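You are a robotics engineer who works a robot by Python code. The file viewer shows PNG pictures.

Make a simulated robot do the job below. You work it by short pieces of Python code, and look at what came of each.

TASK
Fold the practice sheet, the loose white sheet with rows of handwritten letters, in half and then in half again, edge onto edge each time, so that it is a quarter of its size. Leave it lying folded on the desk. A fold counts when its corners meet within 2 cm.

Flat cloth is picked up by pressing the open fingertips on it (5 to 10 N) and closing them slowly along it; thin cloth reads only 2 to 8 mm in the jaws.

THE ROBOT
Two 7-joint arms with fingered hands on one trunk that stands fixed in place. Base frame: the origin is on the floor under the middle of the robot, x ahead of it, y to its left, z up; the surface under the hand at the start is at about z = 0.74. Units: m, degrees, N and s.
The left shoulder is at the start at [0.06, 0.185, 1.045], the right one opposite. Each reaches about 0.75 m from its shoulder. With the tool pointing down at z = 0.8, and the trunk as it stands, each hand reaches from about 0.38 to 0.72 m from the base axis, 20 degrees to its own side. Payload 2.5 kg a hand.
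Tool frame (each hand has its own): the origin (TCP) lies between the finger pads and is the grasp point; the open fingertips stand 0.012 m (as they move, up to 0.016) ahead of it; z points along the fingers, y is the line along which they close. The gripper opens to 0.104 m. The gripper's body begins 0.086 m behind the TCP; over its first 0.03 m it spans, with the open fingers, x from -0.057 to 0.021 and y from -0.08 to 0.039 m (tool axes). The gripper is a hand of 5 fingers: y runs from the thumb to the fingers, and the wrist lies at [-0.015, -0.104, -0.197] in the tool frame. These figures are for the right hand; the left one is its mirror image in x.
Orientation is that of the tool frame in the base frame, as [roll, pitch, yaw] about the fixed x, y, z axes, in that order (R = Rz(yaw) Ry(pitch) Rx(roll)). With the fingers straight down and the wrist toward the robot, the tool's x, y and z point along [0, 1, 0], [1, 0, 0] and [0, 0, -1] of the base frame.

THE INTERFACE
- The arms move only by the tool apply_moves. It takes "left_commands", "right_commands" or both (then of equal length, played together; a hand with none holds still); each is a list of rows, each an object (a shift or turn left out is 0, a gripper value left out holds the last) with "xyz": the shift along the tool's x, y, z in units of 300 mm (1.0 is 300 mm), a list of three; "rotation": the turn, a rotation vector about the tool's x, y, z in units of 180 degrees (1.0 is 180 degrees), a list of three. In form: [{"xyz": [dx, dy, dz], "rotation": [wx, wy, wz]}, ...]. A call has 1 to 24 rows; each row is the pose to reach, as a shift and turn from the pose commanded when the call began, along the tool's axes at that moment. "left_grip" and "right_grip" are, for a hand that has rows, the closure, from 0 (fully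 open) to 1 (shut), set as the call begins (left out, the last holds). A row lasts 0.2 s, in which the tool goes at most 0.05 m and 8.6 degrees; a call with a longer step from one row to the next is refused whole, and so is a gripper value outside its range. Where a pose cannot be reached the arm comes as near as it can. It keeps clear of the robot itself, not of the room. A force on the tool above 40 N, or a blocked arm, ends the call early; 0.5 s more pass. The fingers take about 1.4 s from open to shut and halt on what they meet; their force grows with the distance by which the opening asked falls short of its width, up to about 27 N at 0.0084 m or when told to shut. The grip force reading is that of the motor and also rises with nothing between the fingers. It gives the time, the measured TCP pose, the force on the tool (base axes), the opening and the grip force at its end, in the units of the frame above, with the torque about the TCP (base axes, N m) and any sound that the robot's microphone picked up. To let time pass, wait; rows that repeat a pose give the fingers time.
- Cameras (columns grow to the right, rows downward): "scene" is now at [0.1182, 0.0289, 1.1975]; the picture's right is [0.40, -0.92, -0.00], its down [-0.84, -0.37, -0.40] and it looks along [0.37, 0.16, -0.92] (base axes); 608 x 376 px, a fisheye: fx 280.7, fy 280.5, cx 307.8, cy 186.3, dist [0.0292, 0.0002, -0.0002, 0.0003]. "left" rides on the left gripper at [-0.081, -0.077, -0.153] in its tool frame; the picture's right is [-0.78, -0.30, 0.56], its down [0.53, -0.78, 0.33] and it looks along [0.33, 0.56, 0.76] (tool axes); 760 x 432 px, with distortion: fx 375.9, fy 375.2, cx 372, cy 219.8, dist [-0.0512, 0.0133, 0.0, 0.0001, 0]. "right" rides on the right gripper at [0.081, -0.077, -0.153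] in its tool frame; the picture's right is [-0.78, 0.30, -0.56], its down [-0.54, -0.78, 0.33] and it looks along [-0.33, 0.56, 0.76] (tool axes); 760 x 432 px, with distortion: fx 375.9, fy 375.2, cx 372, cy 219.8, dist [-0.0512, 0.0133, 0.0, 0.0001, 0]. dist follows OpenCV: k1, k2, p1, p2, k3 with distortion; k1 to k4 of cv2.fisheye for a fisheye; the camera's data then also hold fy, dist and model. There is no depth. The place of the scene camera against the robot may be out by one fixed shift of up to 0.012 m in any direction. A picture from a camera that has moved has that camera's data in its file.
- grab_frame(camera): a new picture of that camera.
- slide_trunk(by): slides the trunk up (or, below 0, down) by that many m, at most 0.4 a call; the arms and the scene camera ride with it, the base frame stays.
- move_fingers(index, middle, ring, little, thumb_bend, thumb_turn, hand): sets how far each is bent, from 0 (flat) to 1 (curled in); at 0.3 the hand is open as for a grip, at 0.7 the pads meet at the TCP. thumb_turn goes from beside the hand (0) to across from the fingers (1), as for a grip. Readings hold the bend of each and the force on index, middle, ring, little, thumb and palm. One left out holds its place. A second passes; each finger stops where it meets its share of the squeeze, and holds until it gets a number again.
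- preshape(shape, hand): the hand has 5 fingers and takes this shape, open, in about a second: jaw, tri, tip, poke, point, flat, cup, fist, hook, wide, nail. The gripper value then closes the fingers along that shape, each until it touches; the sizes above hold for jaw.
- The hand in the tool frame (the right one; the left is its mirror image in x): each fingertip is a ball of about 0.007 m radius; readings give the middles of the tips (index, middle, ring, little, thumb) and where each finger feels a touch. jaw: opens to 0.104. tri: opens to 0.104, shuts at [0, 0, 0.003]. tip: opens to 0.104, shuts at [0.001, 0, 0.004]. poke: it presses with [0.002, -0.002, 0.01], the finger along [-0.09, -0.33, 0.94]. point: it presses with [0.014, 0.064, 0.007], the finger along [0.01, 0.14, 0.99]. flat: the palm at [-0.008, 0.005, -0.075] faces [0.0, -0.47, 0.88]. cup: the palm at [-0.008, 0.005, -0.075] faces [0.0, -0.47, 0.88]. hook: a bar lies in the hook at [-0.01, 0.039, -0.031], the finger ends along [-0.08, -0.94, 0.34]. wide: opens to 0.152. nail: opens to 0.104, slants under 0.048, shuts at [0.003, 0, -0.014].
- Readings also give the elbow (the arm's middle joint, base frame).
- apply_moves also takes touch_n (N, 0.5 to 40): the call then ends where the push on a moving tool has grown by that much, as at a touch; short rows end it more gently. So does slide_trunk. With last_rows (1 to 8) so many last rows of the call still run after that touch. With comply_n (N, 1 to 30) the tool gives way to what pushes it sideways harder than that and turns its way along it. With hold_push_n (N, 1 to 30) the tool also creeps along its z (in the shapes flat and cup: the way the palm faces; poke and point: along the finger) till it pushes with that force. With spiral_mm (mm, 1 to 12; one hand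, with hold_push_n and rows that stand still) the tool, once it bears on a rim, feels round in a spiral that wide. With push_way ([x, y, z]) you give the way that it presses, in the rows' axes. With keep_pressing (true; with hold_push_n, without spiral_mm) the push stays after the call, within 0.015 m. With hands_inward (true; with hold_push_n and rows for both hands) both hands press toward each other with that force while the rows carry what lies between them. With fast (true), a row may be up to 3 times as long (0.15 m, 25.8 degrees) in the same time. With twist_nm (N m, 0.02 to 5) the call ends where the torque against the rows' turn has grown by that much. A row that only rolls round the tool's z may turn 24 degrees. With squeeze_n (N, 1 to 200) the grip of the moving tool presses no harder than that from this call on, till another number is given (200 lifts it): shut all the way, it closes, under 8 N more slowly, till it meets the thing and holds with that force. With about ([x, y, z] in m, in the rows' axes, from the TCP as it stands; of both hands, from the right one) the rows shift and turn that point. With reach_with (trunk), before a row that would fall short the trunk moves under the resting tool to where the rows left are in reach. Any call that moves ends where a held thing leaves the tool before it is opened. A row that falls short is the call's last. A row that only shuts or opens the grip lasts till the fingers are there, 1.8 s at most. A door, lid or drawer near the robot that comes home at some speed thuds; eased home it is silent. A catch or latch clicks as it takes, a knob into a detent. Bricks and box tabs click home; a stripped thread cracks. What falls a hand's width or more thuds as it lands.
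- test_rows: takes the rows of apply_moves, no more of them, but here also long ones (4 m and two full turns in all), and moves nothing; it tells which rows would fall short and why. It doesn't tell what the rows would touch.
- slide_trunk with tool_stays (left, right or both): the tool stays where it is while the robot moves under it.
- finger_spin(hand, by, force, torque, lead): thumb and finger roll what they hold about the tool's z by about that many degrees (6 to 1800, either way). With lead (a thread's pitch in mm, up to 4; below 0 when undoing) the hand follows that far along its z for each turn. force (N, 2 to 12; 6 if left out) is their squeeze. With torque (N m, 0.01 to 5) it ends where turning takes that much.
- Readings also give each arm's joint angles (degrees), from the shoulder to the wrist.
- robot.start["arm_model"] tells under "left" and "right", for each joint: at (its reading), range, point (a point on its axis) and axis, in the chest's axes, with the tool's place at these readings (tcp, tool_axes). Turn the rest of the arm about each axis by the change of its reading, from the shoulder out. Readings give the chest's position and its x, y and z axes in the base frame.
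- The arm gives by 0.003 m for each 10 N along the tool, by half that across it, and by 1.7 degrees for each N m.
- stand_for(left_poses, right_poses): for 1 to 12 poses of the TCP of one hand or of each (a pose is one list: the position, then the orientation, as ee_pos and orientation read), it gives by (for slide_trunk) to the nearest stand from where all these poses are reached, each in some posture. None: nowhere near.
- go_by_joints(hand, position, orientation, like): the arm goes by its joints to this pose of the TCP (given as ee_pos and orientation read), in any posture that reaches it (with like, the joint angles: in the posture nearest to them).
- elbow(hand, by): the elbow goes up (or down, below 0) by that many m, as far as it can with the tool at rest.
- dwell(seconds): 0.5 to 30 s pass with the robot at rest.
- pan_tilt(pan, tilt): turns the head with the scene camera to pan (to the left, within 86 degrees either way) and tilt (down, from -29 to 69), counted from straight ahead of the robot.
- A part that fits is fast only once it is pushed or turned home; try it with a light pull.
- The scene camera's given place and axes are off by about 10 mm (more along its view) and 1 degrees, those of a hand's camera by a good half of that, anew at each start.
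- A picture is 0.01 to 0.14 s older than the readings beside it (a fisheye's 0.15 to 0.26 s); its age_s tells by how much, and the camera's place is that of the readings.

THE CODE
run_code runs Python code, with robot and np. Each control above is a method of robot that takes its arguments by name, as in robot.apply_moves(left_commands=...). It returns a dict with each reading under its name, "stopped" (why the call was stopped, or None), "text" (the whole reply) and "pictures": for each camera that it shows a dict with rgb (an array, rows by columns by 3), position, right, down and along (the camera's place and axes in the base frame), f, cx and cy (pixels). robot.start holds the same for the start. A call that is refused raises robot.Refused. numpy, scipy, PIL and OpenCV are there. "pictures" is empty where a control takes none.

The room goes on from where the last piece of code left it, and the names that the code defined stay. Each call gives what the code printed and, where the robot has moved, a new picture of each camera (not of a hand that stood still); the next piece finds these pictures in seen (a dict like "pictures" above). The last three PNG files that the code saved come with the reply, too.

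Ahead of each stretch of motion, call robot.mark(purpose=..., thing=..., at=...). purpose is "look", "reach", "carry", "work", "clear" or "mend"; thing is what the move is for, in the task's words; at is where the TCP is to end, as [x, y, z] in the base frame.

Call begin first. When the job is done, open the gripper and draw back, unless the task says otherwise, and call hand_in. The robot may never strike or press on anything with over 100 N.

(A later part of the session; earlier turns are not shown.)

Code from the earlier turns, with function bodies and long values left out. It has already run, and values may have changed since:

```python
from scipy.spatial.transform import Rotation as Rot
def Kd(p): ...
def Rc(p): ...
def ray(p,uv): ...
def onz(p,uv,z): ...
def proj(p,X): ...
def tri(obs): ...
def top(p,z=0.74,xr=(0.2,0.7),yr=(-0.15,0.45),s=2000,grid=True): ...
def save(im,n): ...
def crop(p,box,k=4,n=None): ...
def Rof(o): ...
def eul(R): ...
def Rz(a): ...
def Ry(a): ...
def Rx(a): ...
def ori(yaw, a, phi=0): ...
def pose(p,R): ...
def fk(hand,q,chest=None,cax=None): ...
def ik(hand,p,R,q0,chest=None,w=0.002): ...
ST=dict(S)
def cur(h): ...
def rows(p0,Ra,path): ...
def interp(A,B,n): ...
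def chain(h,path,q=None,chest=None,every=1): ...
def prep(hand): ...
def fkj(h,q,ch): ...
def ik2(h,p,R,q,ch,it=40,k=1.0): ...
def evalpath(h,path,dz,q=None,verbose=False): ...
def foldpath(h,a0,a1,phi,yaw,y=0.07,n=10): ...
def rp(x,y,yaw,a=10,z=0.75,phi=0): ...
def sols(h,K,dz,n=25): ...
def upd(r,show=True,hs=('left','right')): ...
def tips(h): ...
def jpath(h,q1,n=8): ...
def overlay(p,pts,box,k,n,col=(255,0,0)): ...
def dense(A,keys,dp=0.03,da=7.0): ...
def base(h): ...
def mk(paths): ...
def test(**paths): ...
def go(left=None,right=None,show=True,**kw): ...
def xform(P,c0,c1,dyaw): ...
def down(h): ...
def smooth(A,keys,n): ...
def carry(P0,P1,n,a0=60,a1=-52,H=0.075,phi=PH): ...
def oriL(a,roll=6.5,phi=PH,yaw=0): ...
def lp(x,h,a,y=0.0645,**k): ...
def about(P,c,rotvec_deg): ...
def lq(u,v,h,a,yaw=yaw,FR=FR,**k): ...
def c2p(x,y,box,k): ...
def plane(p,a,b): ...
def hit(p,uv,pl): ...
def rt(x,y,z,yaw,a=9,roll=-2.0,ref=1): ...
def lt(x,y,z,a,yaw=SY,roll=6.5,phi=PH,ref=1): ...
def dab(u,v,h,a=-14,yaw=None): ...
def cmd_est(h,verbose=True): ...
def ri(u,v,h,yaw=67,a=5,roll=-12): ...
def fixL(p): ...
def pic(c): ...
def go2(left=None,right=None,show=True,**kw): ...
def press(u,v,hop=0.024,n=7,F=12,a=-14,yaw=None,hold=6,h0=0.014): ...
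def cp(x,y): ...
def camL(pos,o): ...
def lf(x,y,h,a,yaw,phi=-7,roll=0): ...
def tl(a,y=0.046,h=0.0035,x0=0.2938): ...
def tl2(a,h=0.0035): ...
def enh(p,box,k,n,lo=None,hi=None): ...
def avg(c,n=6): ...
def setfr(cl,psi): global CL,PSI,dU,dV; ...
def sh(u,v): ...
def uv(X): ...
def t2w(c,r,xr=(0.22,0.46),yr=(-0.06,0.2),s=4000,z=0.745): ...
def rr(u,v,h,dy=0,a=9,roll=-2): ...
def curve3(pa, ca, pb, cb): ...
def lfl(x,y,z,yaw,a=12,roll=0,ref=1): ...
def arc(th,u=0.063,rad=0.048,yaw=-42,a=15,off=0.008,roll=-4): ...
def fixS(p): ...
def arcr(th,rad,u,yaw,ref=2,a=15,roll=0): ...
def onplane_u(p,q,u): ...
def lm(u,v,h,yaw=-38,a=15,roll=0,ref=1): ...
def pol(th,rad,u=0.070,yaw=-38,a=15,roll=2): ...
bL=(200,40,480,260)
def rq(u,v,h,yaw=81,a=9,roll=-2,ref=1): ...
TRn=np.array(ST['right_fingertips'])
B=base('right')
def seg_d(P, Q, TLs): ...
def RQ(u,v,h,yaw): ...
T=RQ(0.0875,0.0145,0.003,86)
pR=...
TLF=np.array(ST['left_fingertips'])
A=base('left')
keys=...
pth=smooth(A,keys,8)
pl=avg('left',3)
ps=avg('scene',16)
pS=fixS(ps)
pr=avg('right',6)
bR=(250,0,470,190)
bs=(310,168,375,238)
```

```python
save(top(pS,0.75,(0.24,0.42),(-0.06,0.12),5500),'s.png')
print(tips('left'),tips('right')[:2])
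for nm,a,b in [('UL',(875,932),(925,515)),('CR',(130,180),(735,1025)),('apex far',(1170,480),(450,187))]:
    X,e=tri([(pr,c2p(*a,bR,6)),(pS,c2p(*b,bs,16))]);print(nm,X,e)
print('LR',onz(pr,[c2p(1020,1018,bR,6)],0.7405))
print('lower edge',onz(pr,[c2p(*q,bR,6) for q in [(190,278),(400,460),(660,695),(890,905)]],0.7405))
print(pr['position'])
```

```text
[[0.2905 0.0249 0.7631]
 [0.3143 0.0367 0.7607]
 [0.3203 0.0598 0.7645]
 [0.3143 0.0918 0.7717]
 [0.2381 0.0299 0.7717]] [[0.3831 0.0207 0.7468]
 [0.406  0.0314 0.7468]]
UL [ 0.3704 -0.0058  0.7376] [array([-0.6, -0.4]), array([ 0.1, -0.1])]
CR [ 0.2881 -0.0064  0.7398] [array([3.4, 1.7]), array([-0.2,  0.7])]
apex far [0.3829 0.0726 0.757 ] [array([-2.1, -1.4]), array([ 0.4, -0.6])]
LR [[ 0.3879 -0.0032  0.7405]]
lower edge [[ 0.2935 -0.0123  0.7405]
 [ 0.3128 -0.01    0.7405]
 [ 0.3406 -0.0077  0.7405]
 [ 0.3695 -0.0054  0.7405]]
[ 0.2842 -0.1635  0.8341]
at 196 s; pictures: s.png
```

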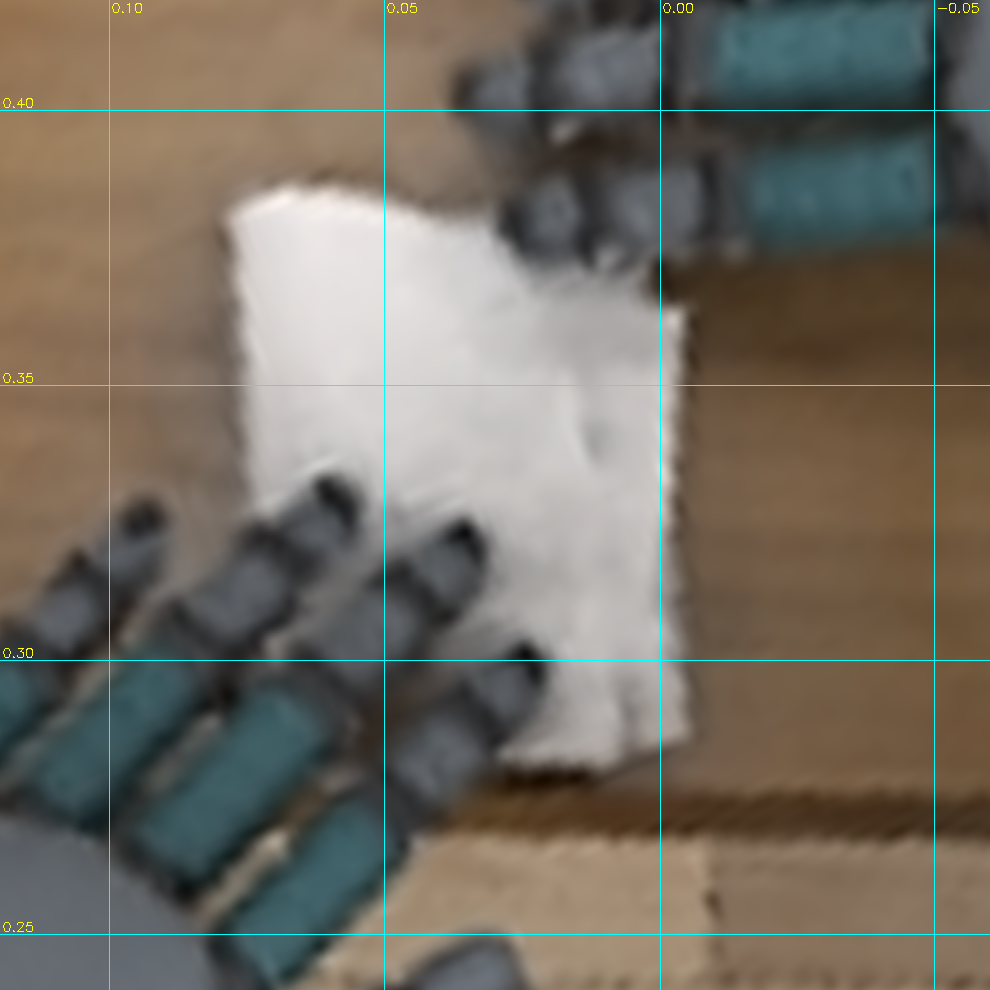

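```python
def lw(x,y,h,yaw,a,roll,ref=1): return lfl(x,y,0.74+h,yaw,a=a,roll=roll,ref=ref)
A=base('left');print(A[0]+TLF@A[1].T)
for roll in [10,14,18]:
    P=lw(0.316,0.033,0.008,-39,2,roll);print(roll,np.round(P[0]+TLF@P[1].T,4).tolist())
P0=lw(0.317,0.033,0.0045,-40,2,13)
p1=smooth(A,[lw(0.316,0.034,0.016,-40,5,10),lw(0.317,0.033,0.009,-40,2,13)],4)+[P0]
P1=lw(0.341,0.043,0.0045,-27,2,13)
test(left=p1+interp(P0,P1,5))
print(tips('right')[:2]);B=base('right');print(B[0]+TRn@B[1].T)
```

```text
[[0.2907 0.027  0.76  ]
 [0.3147 0.0374 0.759 ]
 [0.3205 0.0609 0.7627]
 [0.3151 0.0925 0.7702]
 [0.2375 0.0306 0.7713]]
10 [[0.2923, 0.0218, 0.7488], [0.316, 0.033, 0.748], [0.3218, 0.0554, 0.7558], [0.3165, 0.0847, 0.77], [0.2403, 0.0214, 0.7647]]
14 [[0.2923, 0.0218, 0.7472], [0.316, 0.033, 0.748], [0.3214, 0.055, 0.7573], [0.3155, 0.0834, 0.7727], [0.2396, 0.0206, 0.7607]]
18 [[0.2924, 0.0219, 0.7455], [0.316, 0.033, 0.748], [0.3209, 0.0544, 0.7587], [0.3143, 0.082, 0.7754], [0.2392, 0.02, 0.7567]]
every row is in reach
left fingertips at the last pose, as now bent (base frame): [[0.321, 0.027, 0.746], [0.34, 0.044, 0.746], [0.342, 0.066, 0.754], [0.33, 0.094, 0.769], [0.269, 0.017, 0.758]]
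[[0.3831 0.0207 0.7468]
 [0.406  0.0314 0.7468]]
[[ 0.3835  0.0205  0.743 ]
 [ 0.4061  0.0298  0.7442]
 [ 0.4251  0.0181  0.7516]
 [ 0.4428 -0.0052  0.7647]
 [ 0.2704 -0.1187  0.7705]]
at 196 s; pictures: scene
```

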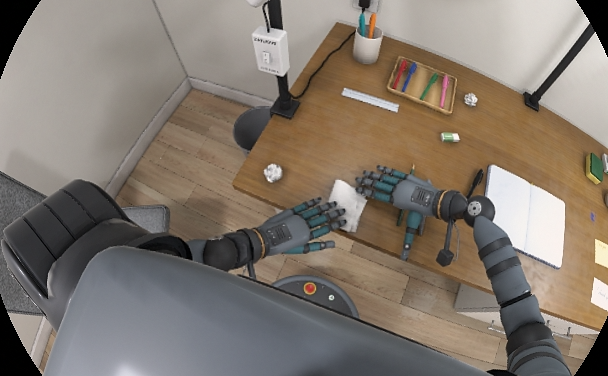

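```python
def rw(x,y,h,yaw,roll=-3,a=9,ref=0):
    f=np.array([np.cos(np.radians(yaw)),np.sin(np.radians(yaw)),0])
    R=Rot.from_rotvec(np.radians(roll)*f).as_matrix()@ori(yaw,a);return (np.array([x,y,0.74+h])-R@TRn[ref],R)
robot.mark(purpose='work',thing='practice sheet: hold the folded half down',at=[float(v) for v in P0[0]])
r=go2(left=p1);print(tips('left')[:3])
B=base('right')
RH=rw(0.350,-0.035,0.026,77)
pR=[rw(0.3835,0.0205,0.010,86,-10),rw(0.384,0.016,0.02,86,-9)]+smooth(rw(0.384,0.016,0.02,86,-9),[rw(0.378,-0.008,0.03,83,-6),RH],7)
pL=[P0,P0,P0]+smooth(P0,[P1],6)
robot.mark(purpose='carry',thing='practice sheet: slide it fully onto the desk',at=[float(v) for v in P1[0]])
r=go2(left=pL,right=pR)
print(tips('left')[:3],tips('right')[:2])
pl=avg('left',3);ps=avg('scene',16);pS=fixS(ps);pr=avg('right',6)
bR=(290,0,510,190);enh(pr,bR,6,'r.png',40,250);save(top(pS,0.745,(0.26,0.44),(-0.05,0.13),5500),'s.png');bL=(220,60,500,280);crop(pl,bL,4,'l.png');
```

```text
stopped: None t 197.1 chest [0.0021, -0.0002, 1.1693]
left [0.2344, 0.097, 0.7211] [176.5, -13.3, 50.6] F [-0.5, 1.4, 4.9] w 0.0397 g 0.1 ff [0.0, 0.1, 0.0, 0.0, 0.1, 0.1] q [-26.8, 39.7, -42.1, 127.5, -20.2, -46.4, 22.2]
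[[0.2967 0.0216 0.75  ]
 [0.3196 0.0336 0.7505]
 [0.3251 0.0549 0.7589]]
stopped: stopped in row 5 (right hand): the held thing left the tool; the commanded pose is now the measured one t 198.3 chest [0.002, -0.0006, 1.1686]
left [0.2337, 0.0956, 0.7225] [176.5, -13.1, 50.6] F [-0.4, 0.3, 1.7] w 0.0395 g 0.1 ff [0.0, 0.0, 0.0, 0.1, 0.1, 0.1] q [-26.9, 39.7, -41.9, 127.6, -20.0, -46.2, 22.2]
right [0.3914, -0.0827, 0.7297] [170.7, 8.2, 175.6] F [0.4, -0.4, 0.4] w 0.1648 g 0.1 ff [0.0, 0.1, 0.0, 0.0, 0.0, 0.0] q [21.2, 38.1, -44.9, 88.3, -96.4, 51.1, 105.6]
stopped: None t 200.5 chest [0.0013, -0.001, 1.1681]
left [0.2448, 0.0833, 0.7199] [177.0, -13.1, 63.0] F [-1.0, -1.1, 5.5] w 0.0397 g 0.1 ff [0.0, 0.0, 0.0, 0.0, 0.0, 0.1] q [-27.9, 27.8, -40.8, 125.2, -28.4, -54.3, 26.3]
right [0.3414, -0.1267, 0.7339] [171.2, 3.0, 167.0] F [0.2, -1.2, 0.2] w 0.1648 g 0.0 ff [0.0, 0.0, 0.0, 0.0, 0.0, 0.0] q [10.0, 49.7, -41.0, 100.0, -95.2, 44.9, 114.8]
[[0.3211 0.0239 0.7484]
 [0.3411 0.039  0.7484]
 [0.3428 0.061  0.7567]] [[ 0.3483 -0.0383  0.7668]
 [ 0.3733 -0.0303  0.7667]]
at 201 s; pictures: scene, right, left, r.png, s.png, l.png
```

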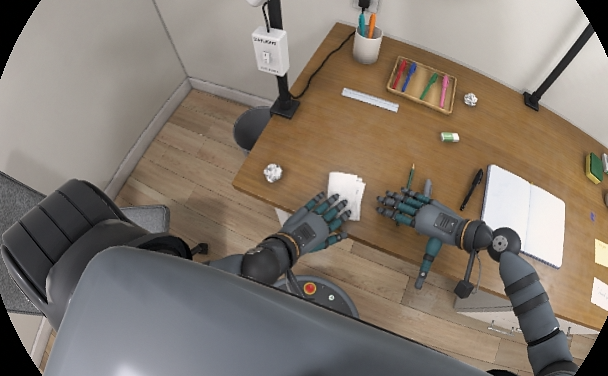

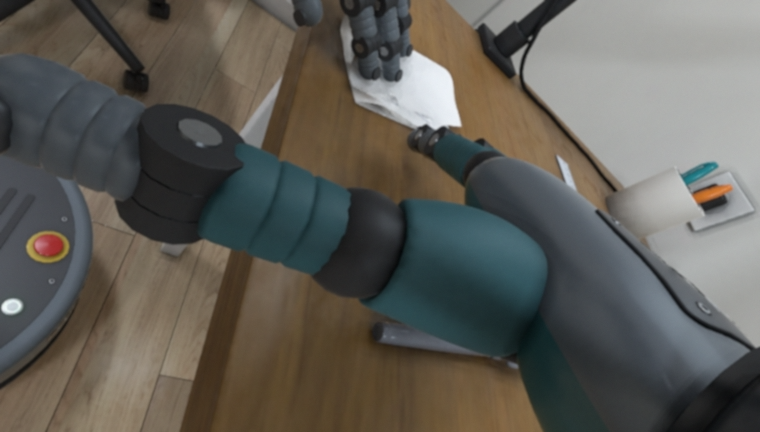

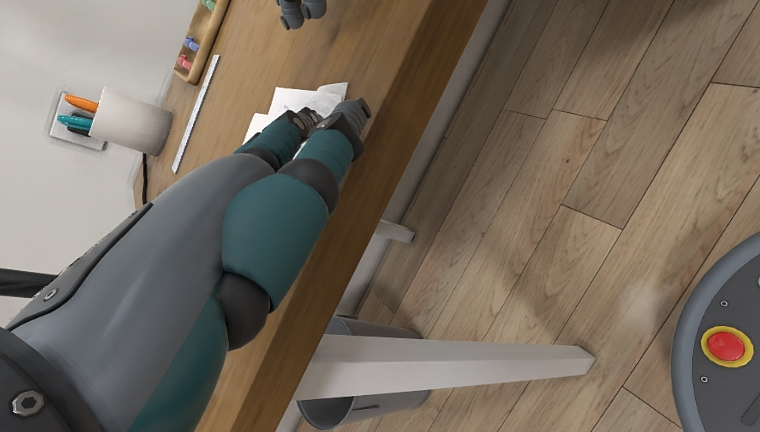

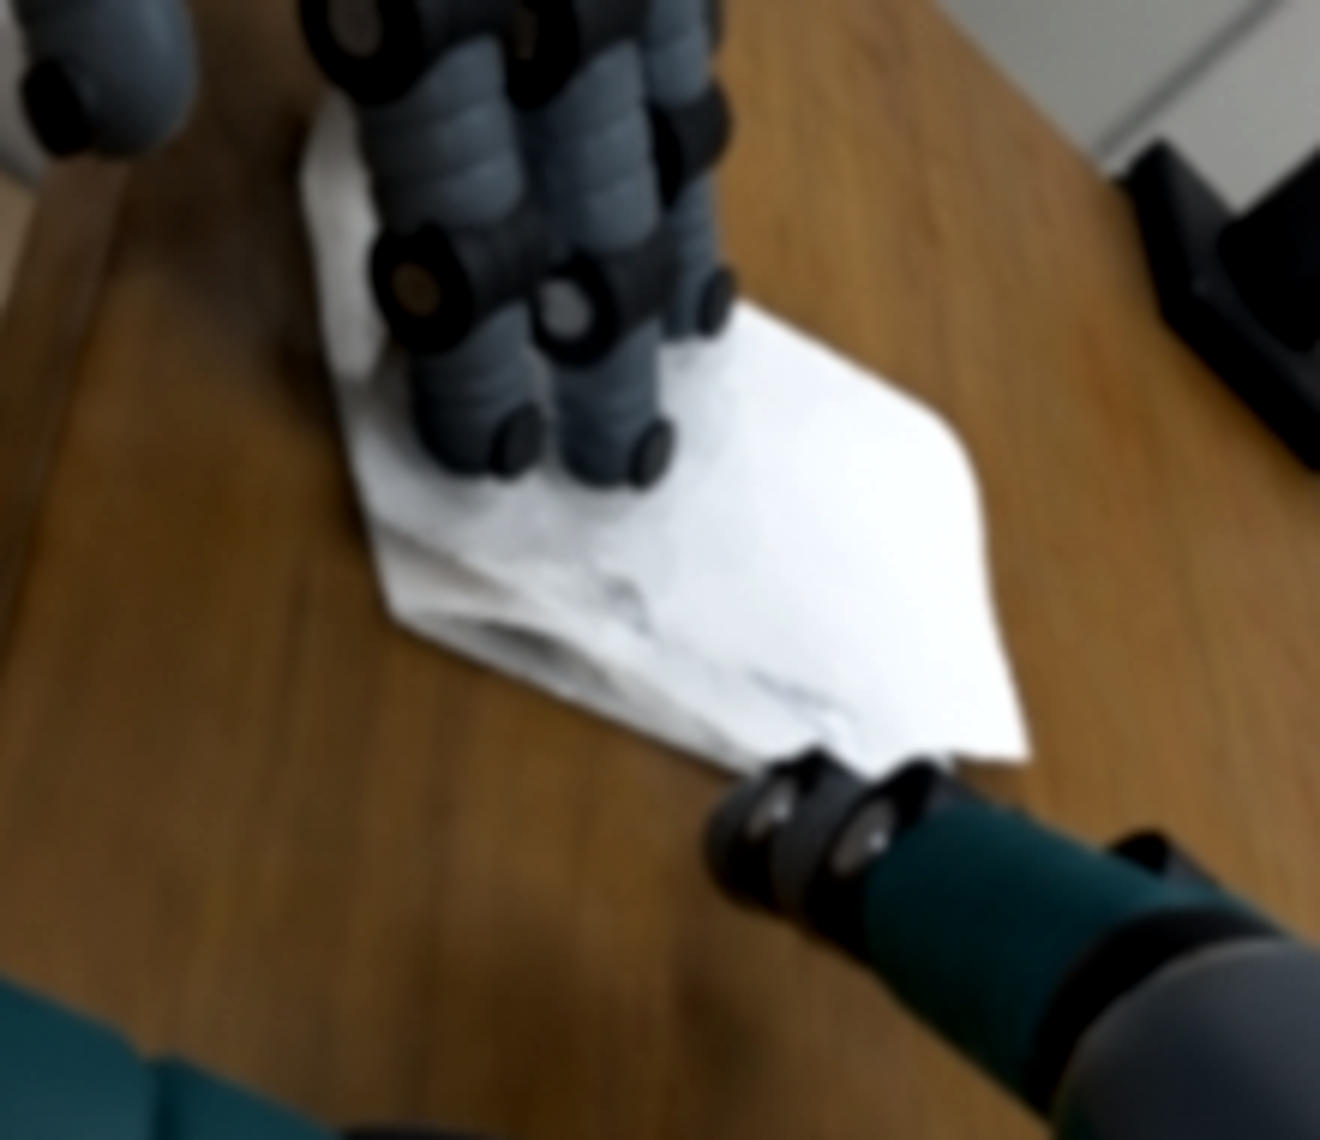

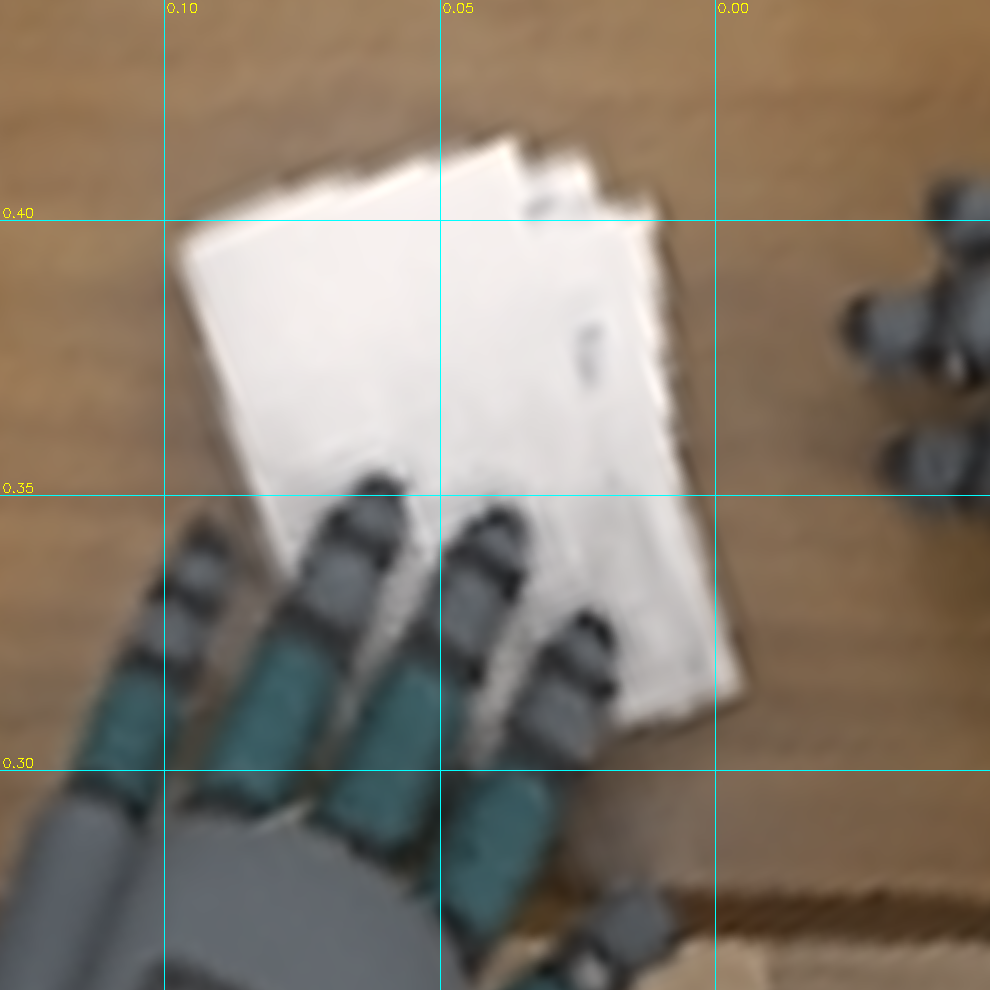

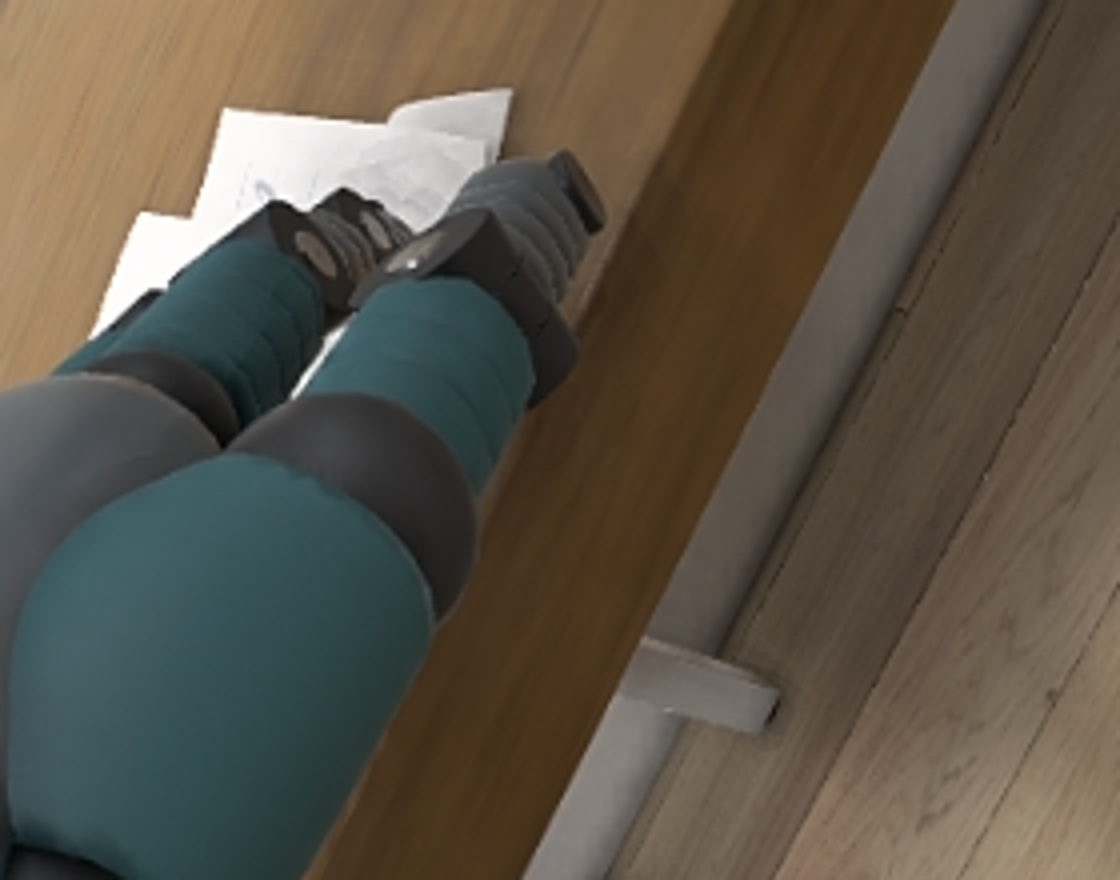

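```python
def sp(c,r,xr=(0.26,0.44),yr=(-0.05,0.13),s=5500,z=0.745): return proj(pS,[xr[1]-r/s,yr[1]-c/s,z])[0]
def setfr2(cr,psi):
    # frame with origin at the lower crease corner: u along the lower edge, v toward the fold
    setfr(np.array(cr)+0.148*np.array([-np.sin(np.radians(psi)),np.cos(np.radians(psi))]),psi)
pts={}
for nm,s_,l_,r_ in [('CR',(745,688),(513,88),(393,618)),('CL',(680,712),(490,140),(368,515)),('UL',(655,195),(222,108),None),('LL',(515,135),(140,212),(1033,762))]:
    obs=[(pS,sp(*s_)),(pl,c2p(*l_,bL,4))]
    if r_: obs.append((pr,c2p(*r_,bR,6)))
    X,e=tri(obs);pts[nm]=X;print(nm,X,e)
pts['LR']=onz(pS,[sp(585,155)],0.7405)[0];print('LR',pts['LR'])
print('lower edge r',onz(pr,[c2p(*q,bR,6) for q in [(420,635),(560,695),(740,775)]],0.7405))
X,e=tri([(pS,sp(180,245)),(pr,c2p(945,420,bR,6))]);print('apex',X,e)
ps=avg('scene',30);pS=fixS(ps);enh(ps,(320,165,375,228),16,'s.png',170,250);pl=avg('left',8);enh(pl,(235,70,365,170),9,'l.png',150,250)
```

```text
CR [ 0.3172 -0.0066  0.7399] [array([ 0.4, -0.1]), array([4.8, 1.7]), array([ 3.4, -2.6])]
CL [0.3116 0.0037 0.7424] [array([1.1, 0.4]), array([4. , 4.8]), array([ 4.1, -2.8])]
UL [0.4014 0.0115 0.7514] [array([-0.2, -0.1]), array([ 0.3, -0.6])]
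LL [0.4137 0.0354 0.7509] [array([ 0.5, -0.3]), array([4. , 1.2]), array([ 1.9, -2.8])]
LR [0.4142 0.0236 0.7405]
lower edge r [[ 0.318  -0.0119  0.7405]
 [ 0.3371 -0.0062  0.7405]
 [ 0.3651  0.0018  0.7405]]
apex [0.3962 0.0955 0.7509] [array([ 1. , -1.1]), array([-3.5, -1.7])]
at 201 s; pictures: s.png, l.png
```

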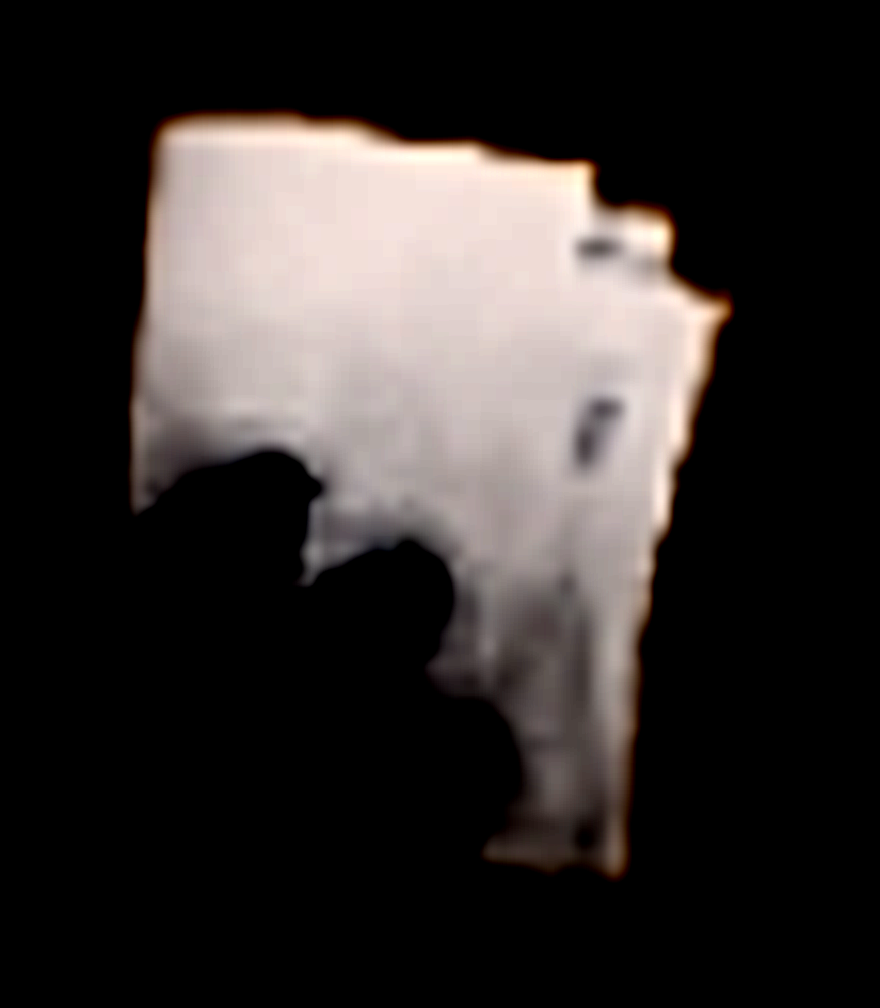

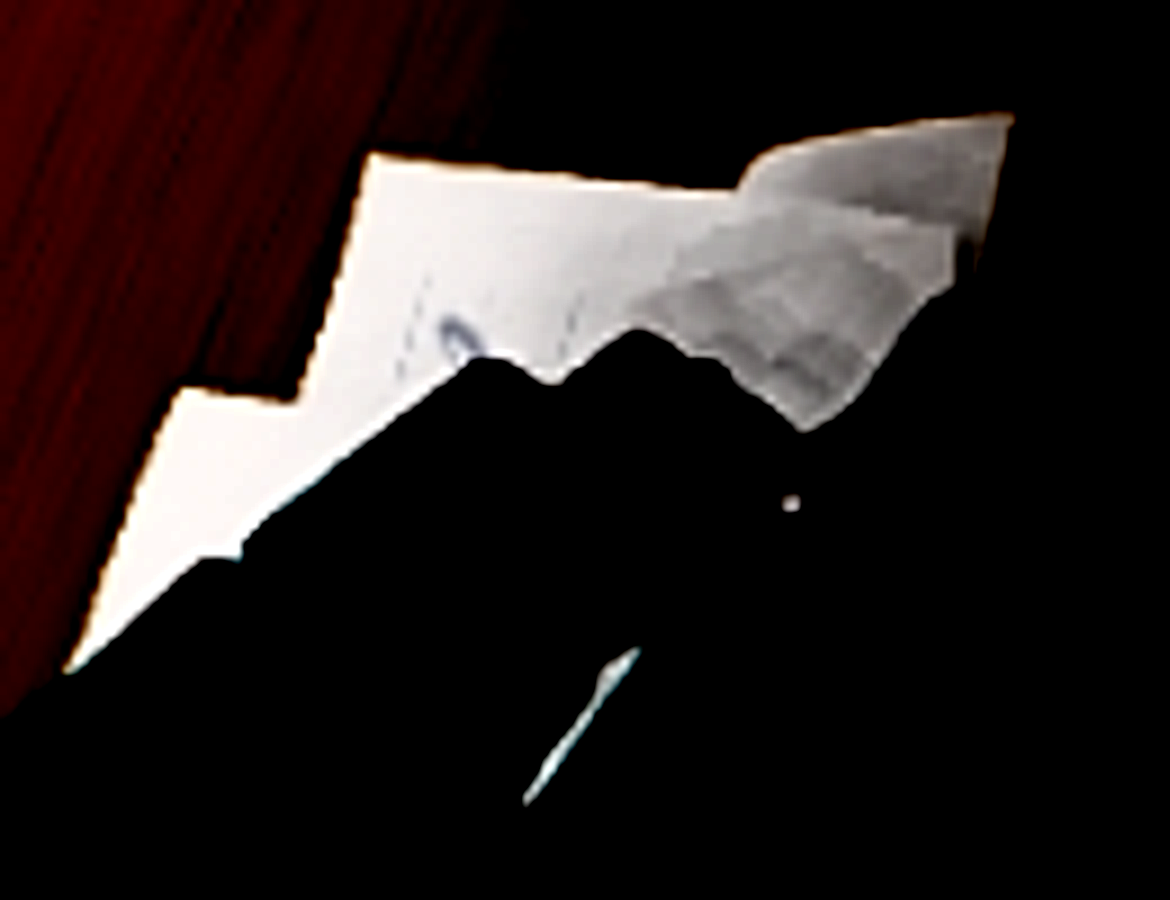

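```python
setfr2([0.3165,-0.008],17)
for k,v in pts.items(): print(k,uv(v))
print(uv(tips('left')))
TRn=np.array(ST['right_fingertips']);print(TRn)
def RQ(u,v,h,yaw=76,roll=-12): return rq(u,v,h,yaw=yaw,roll=roll,ref=0)
B=base('right')
T=RQ(0.081,-0.0035,0.021)
robot.mark(purpose='reach',thing='practice sheet: protruding corner of the inner layer',at=[float(v) for v in T[0]])
r=go2(right=smooth(B,[RQ(0.06,-0.018,0.028,roll=-8),T],6))
print(uv(tips('right'))[:3])
pl=avg('left',4);ps=avg('scene',16);pS=fixS(ps);pr=avg('right',6)
bR=(300,30,480,190);enh(pr,bR,7,'r.png',60,255);save(top(pS,0.745,(0.26,0.44),(-0.05,0.13),5500),'s.png');bL=(225,50,365,170);enh(pl,bL,8,'l.png',60,250)
```

```text
CR [[ 0.0011  0.0012 -0.0001]]
CL [[-0.0013  0.0126  0.0024]]
UL [[ 0.0869 -0.0062  0.0114]]
LL [[0.1056 0.0131 0.0109]]
LR [[0.1026 0.0016 0.0005]]
[[ 0.0138  0.0292  0.0084]
 [ 0.0373  0.0377  0.0084]
 [ 0.0453  0.0583  0.0167]
 [ 0.0417  0.0896  0.0304]
 [-0.0385  0.0342  0.0189]]
[[ 0.0114  0.0918 -0.0197]
 [-0.0111  0.1048 -0.0164]
 [-0.0319  0.0952 -0.0218]
 [-0.0531  0.0749 -0.0347]
 [ 0.1074 -0.0434 -0.0881]]
stopped: None t 202.2 chest [0.0014, -0.0008, 1.1682]
right [0.3907, -0.0772, 0.7304] [171.2, 11.9, 165.8] F [-1.2, -0.3, 0.9] w 0.1648 g 0.1 ff [0.1, 0.0, 0.0, 0.1, 0.0, 0.0] q [15.5, 39.5, -44.6, 96.9, -111.8, 41.2, 122.4]
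[[ 0.0807 -0.0035  0.0208]
 [ 0.1067 -0.0036  0.0242]
 [ 0.1181 -0.0226  0.0323]]
at 202 s; pictures: scene, right, r.png, s.png, l.png
```

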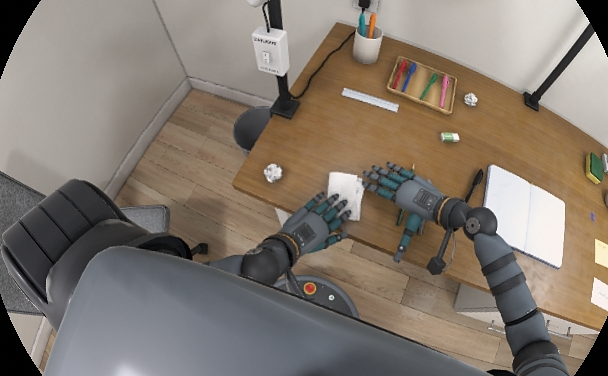

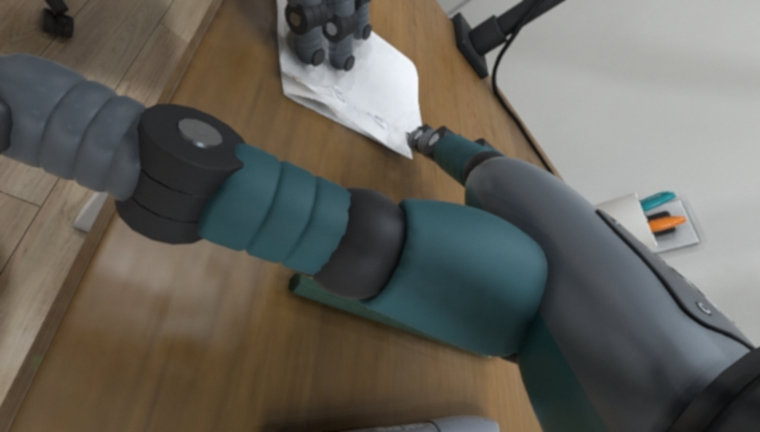

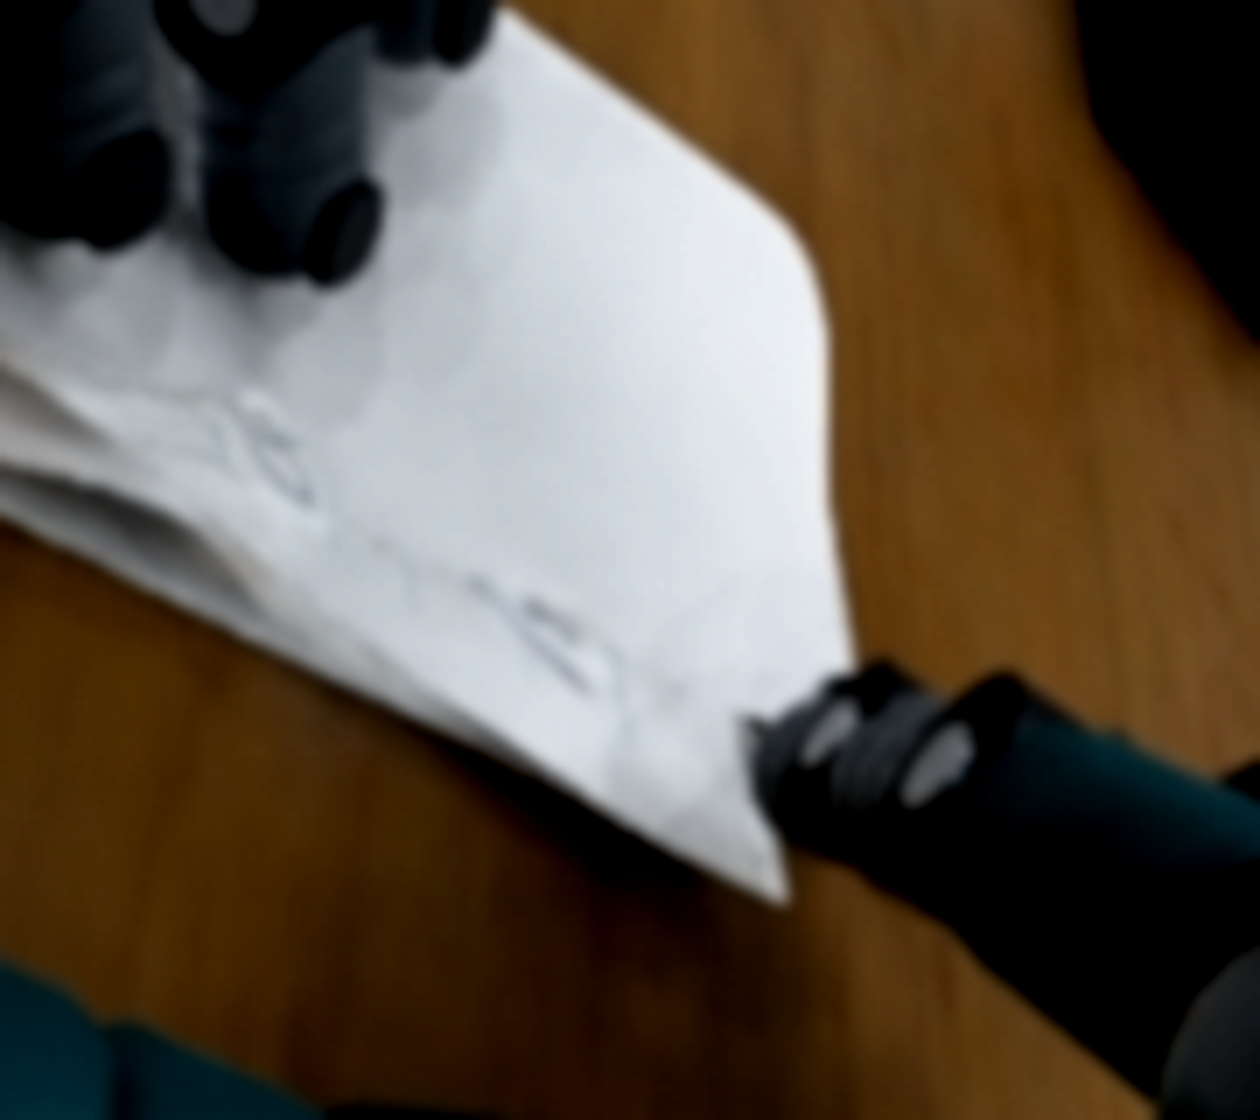

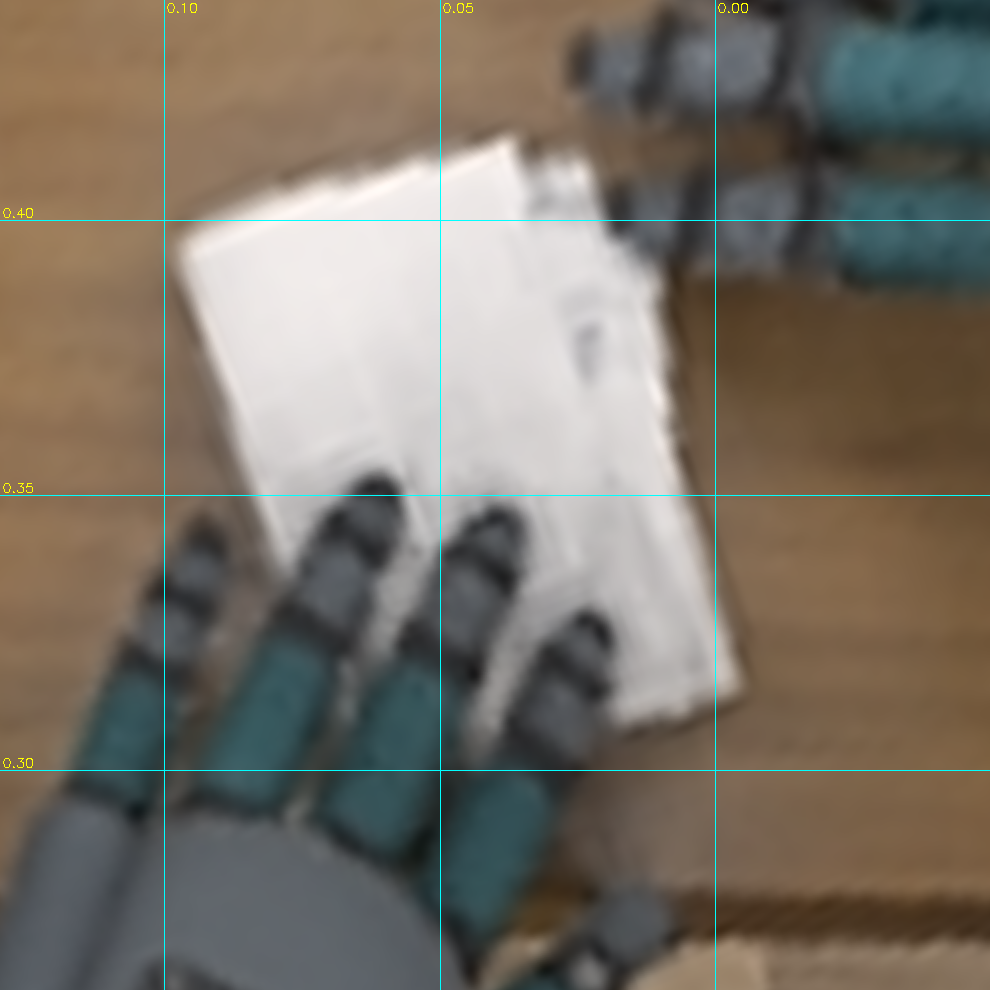

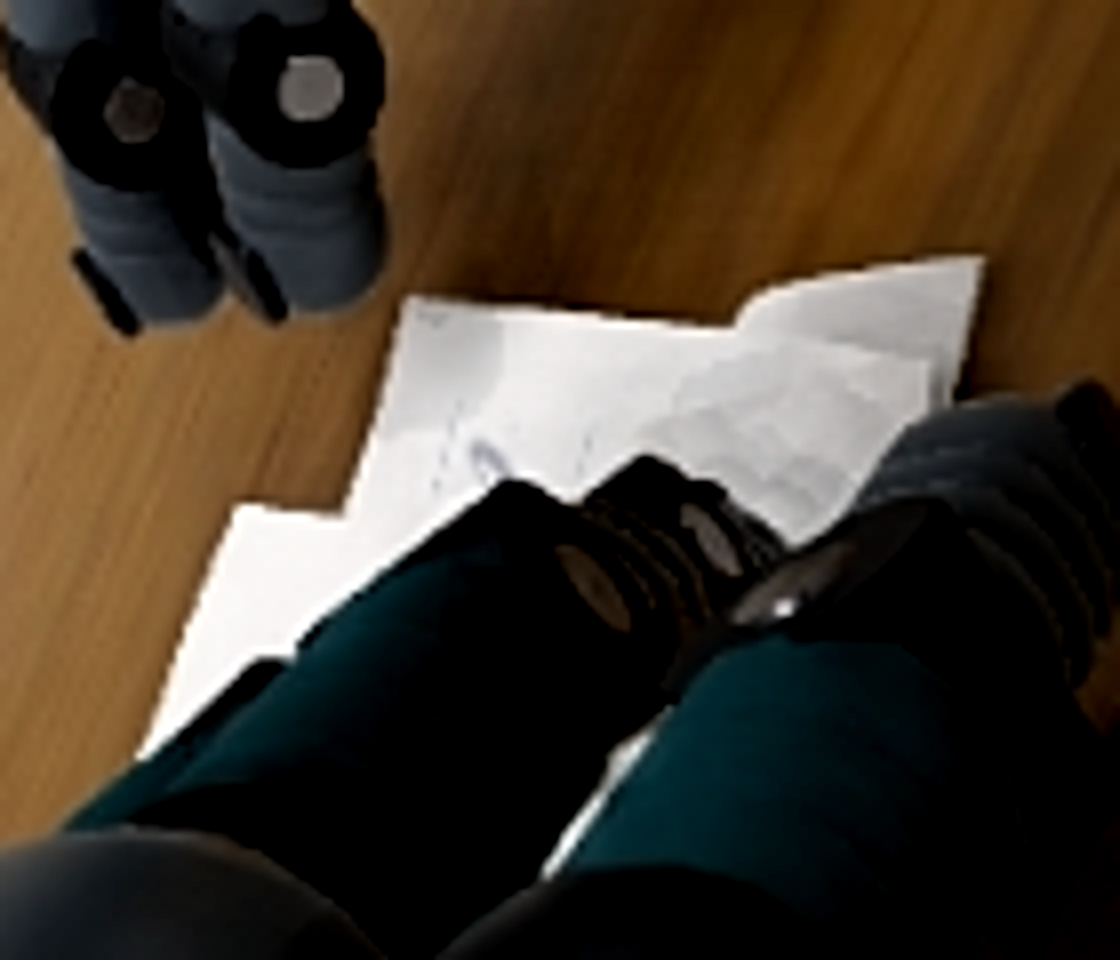

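```python
import inspect
pr=avg('right',6);pl=avg('left',6);ps=fixS(avg('scene',6))
bR=(300,30,480,190);bL=(225,50,365,170)
enh(pr,bR,7,'r.png');enh(pl,bL,8,'l.png');save(top(ps,0.745,(0.26,0.46),(-0.07,0.13),5000),'s.png')
print(uv(tips('right')));print(uv(tips('left')))
print(ST['left_wrist_force'],ST['right_wrist_force'])
```

```text
[[ 0.0807 -0.0035  0.0208]
 [ 0.1067 -0.0036  0.0242]
 [ 0.1181 -0.0226  0.0323]
 [ 0.1227 -0.0511  0.0461]
 [-0.0826 -0.0731  0.0469]]
[[ 0.0142  0.0293  0.0084]
 [ 0.0377  0.0379  0.0084]
 [ 0.0457  0.0584  0.0167]
 [ 0.042   0.0898  0.0304]
 [-0.0381  0.0342  0.0189]]
[-0.8, -1.1, 5.5] [-1.2, -0.3, 0.9]
at 202 s; pictures: r.png, l.png, s.png
```

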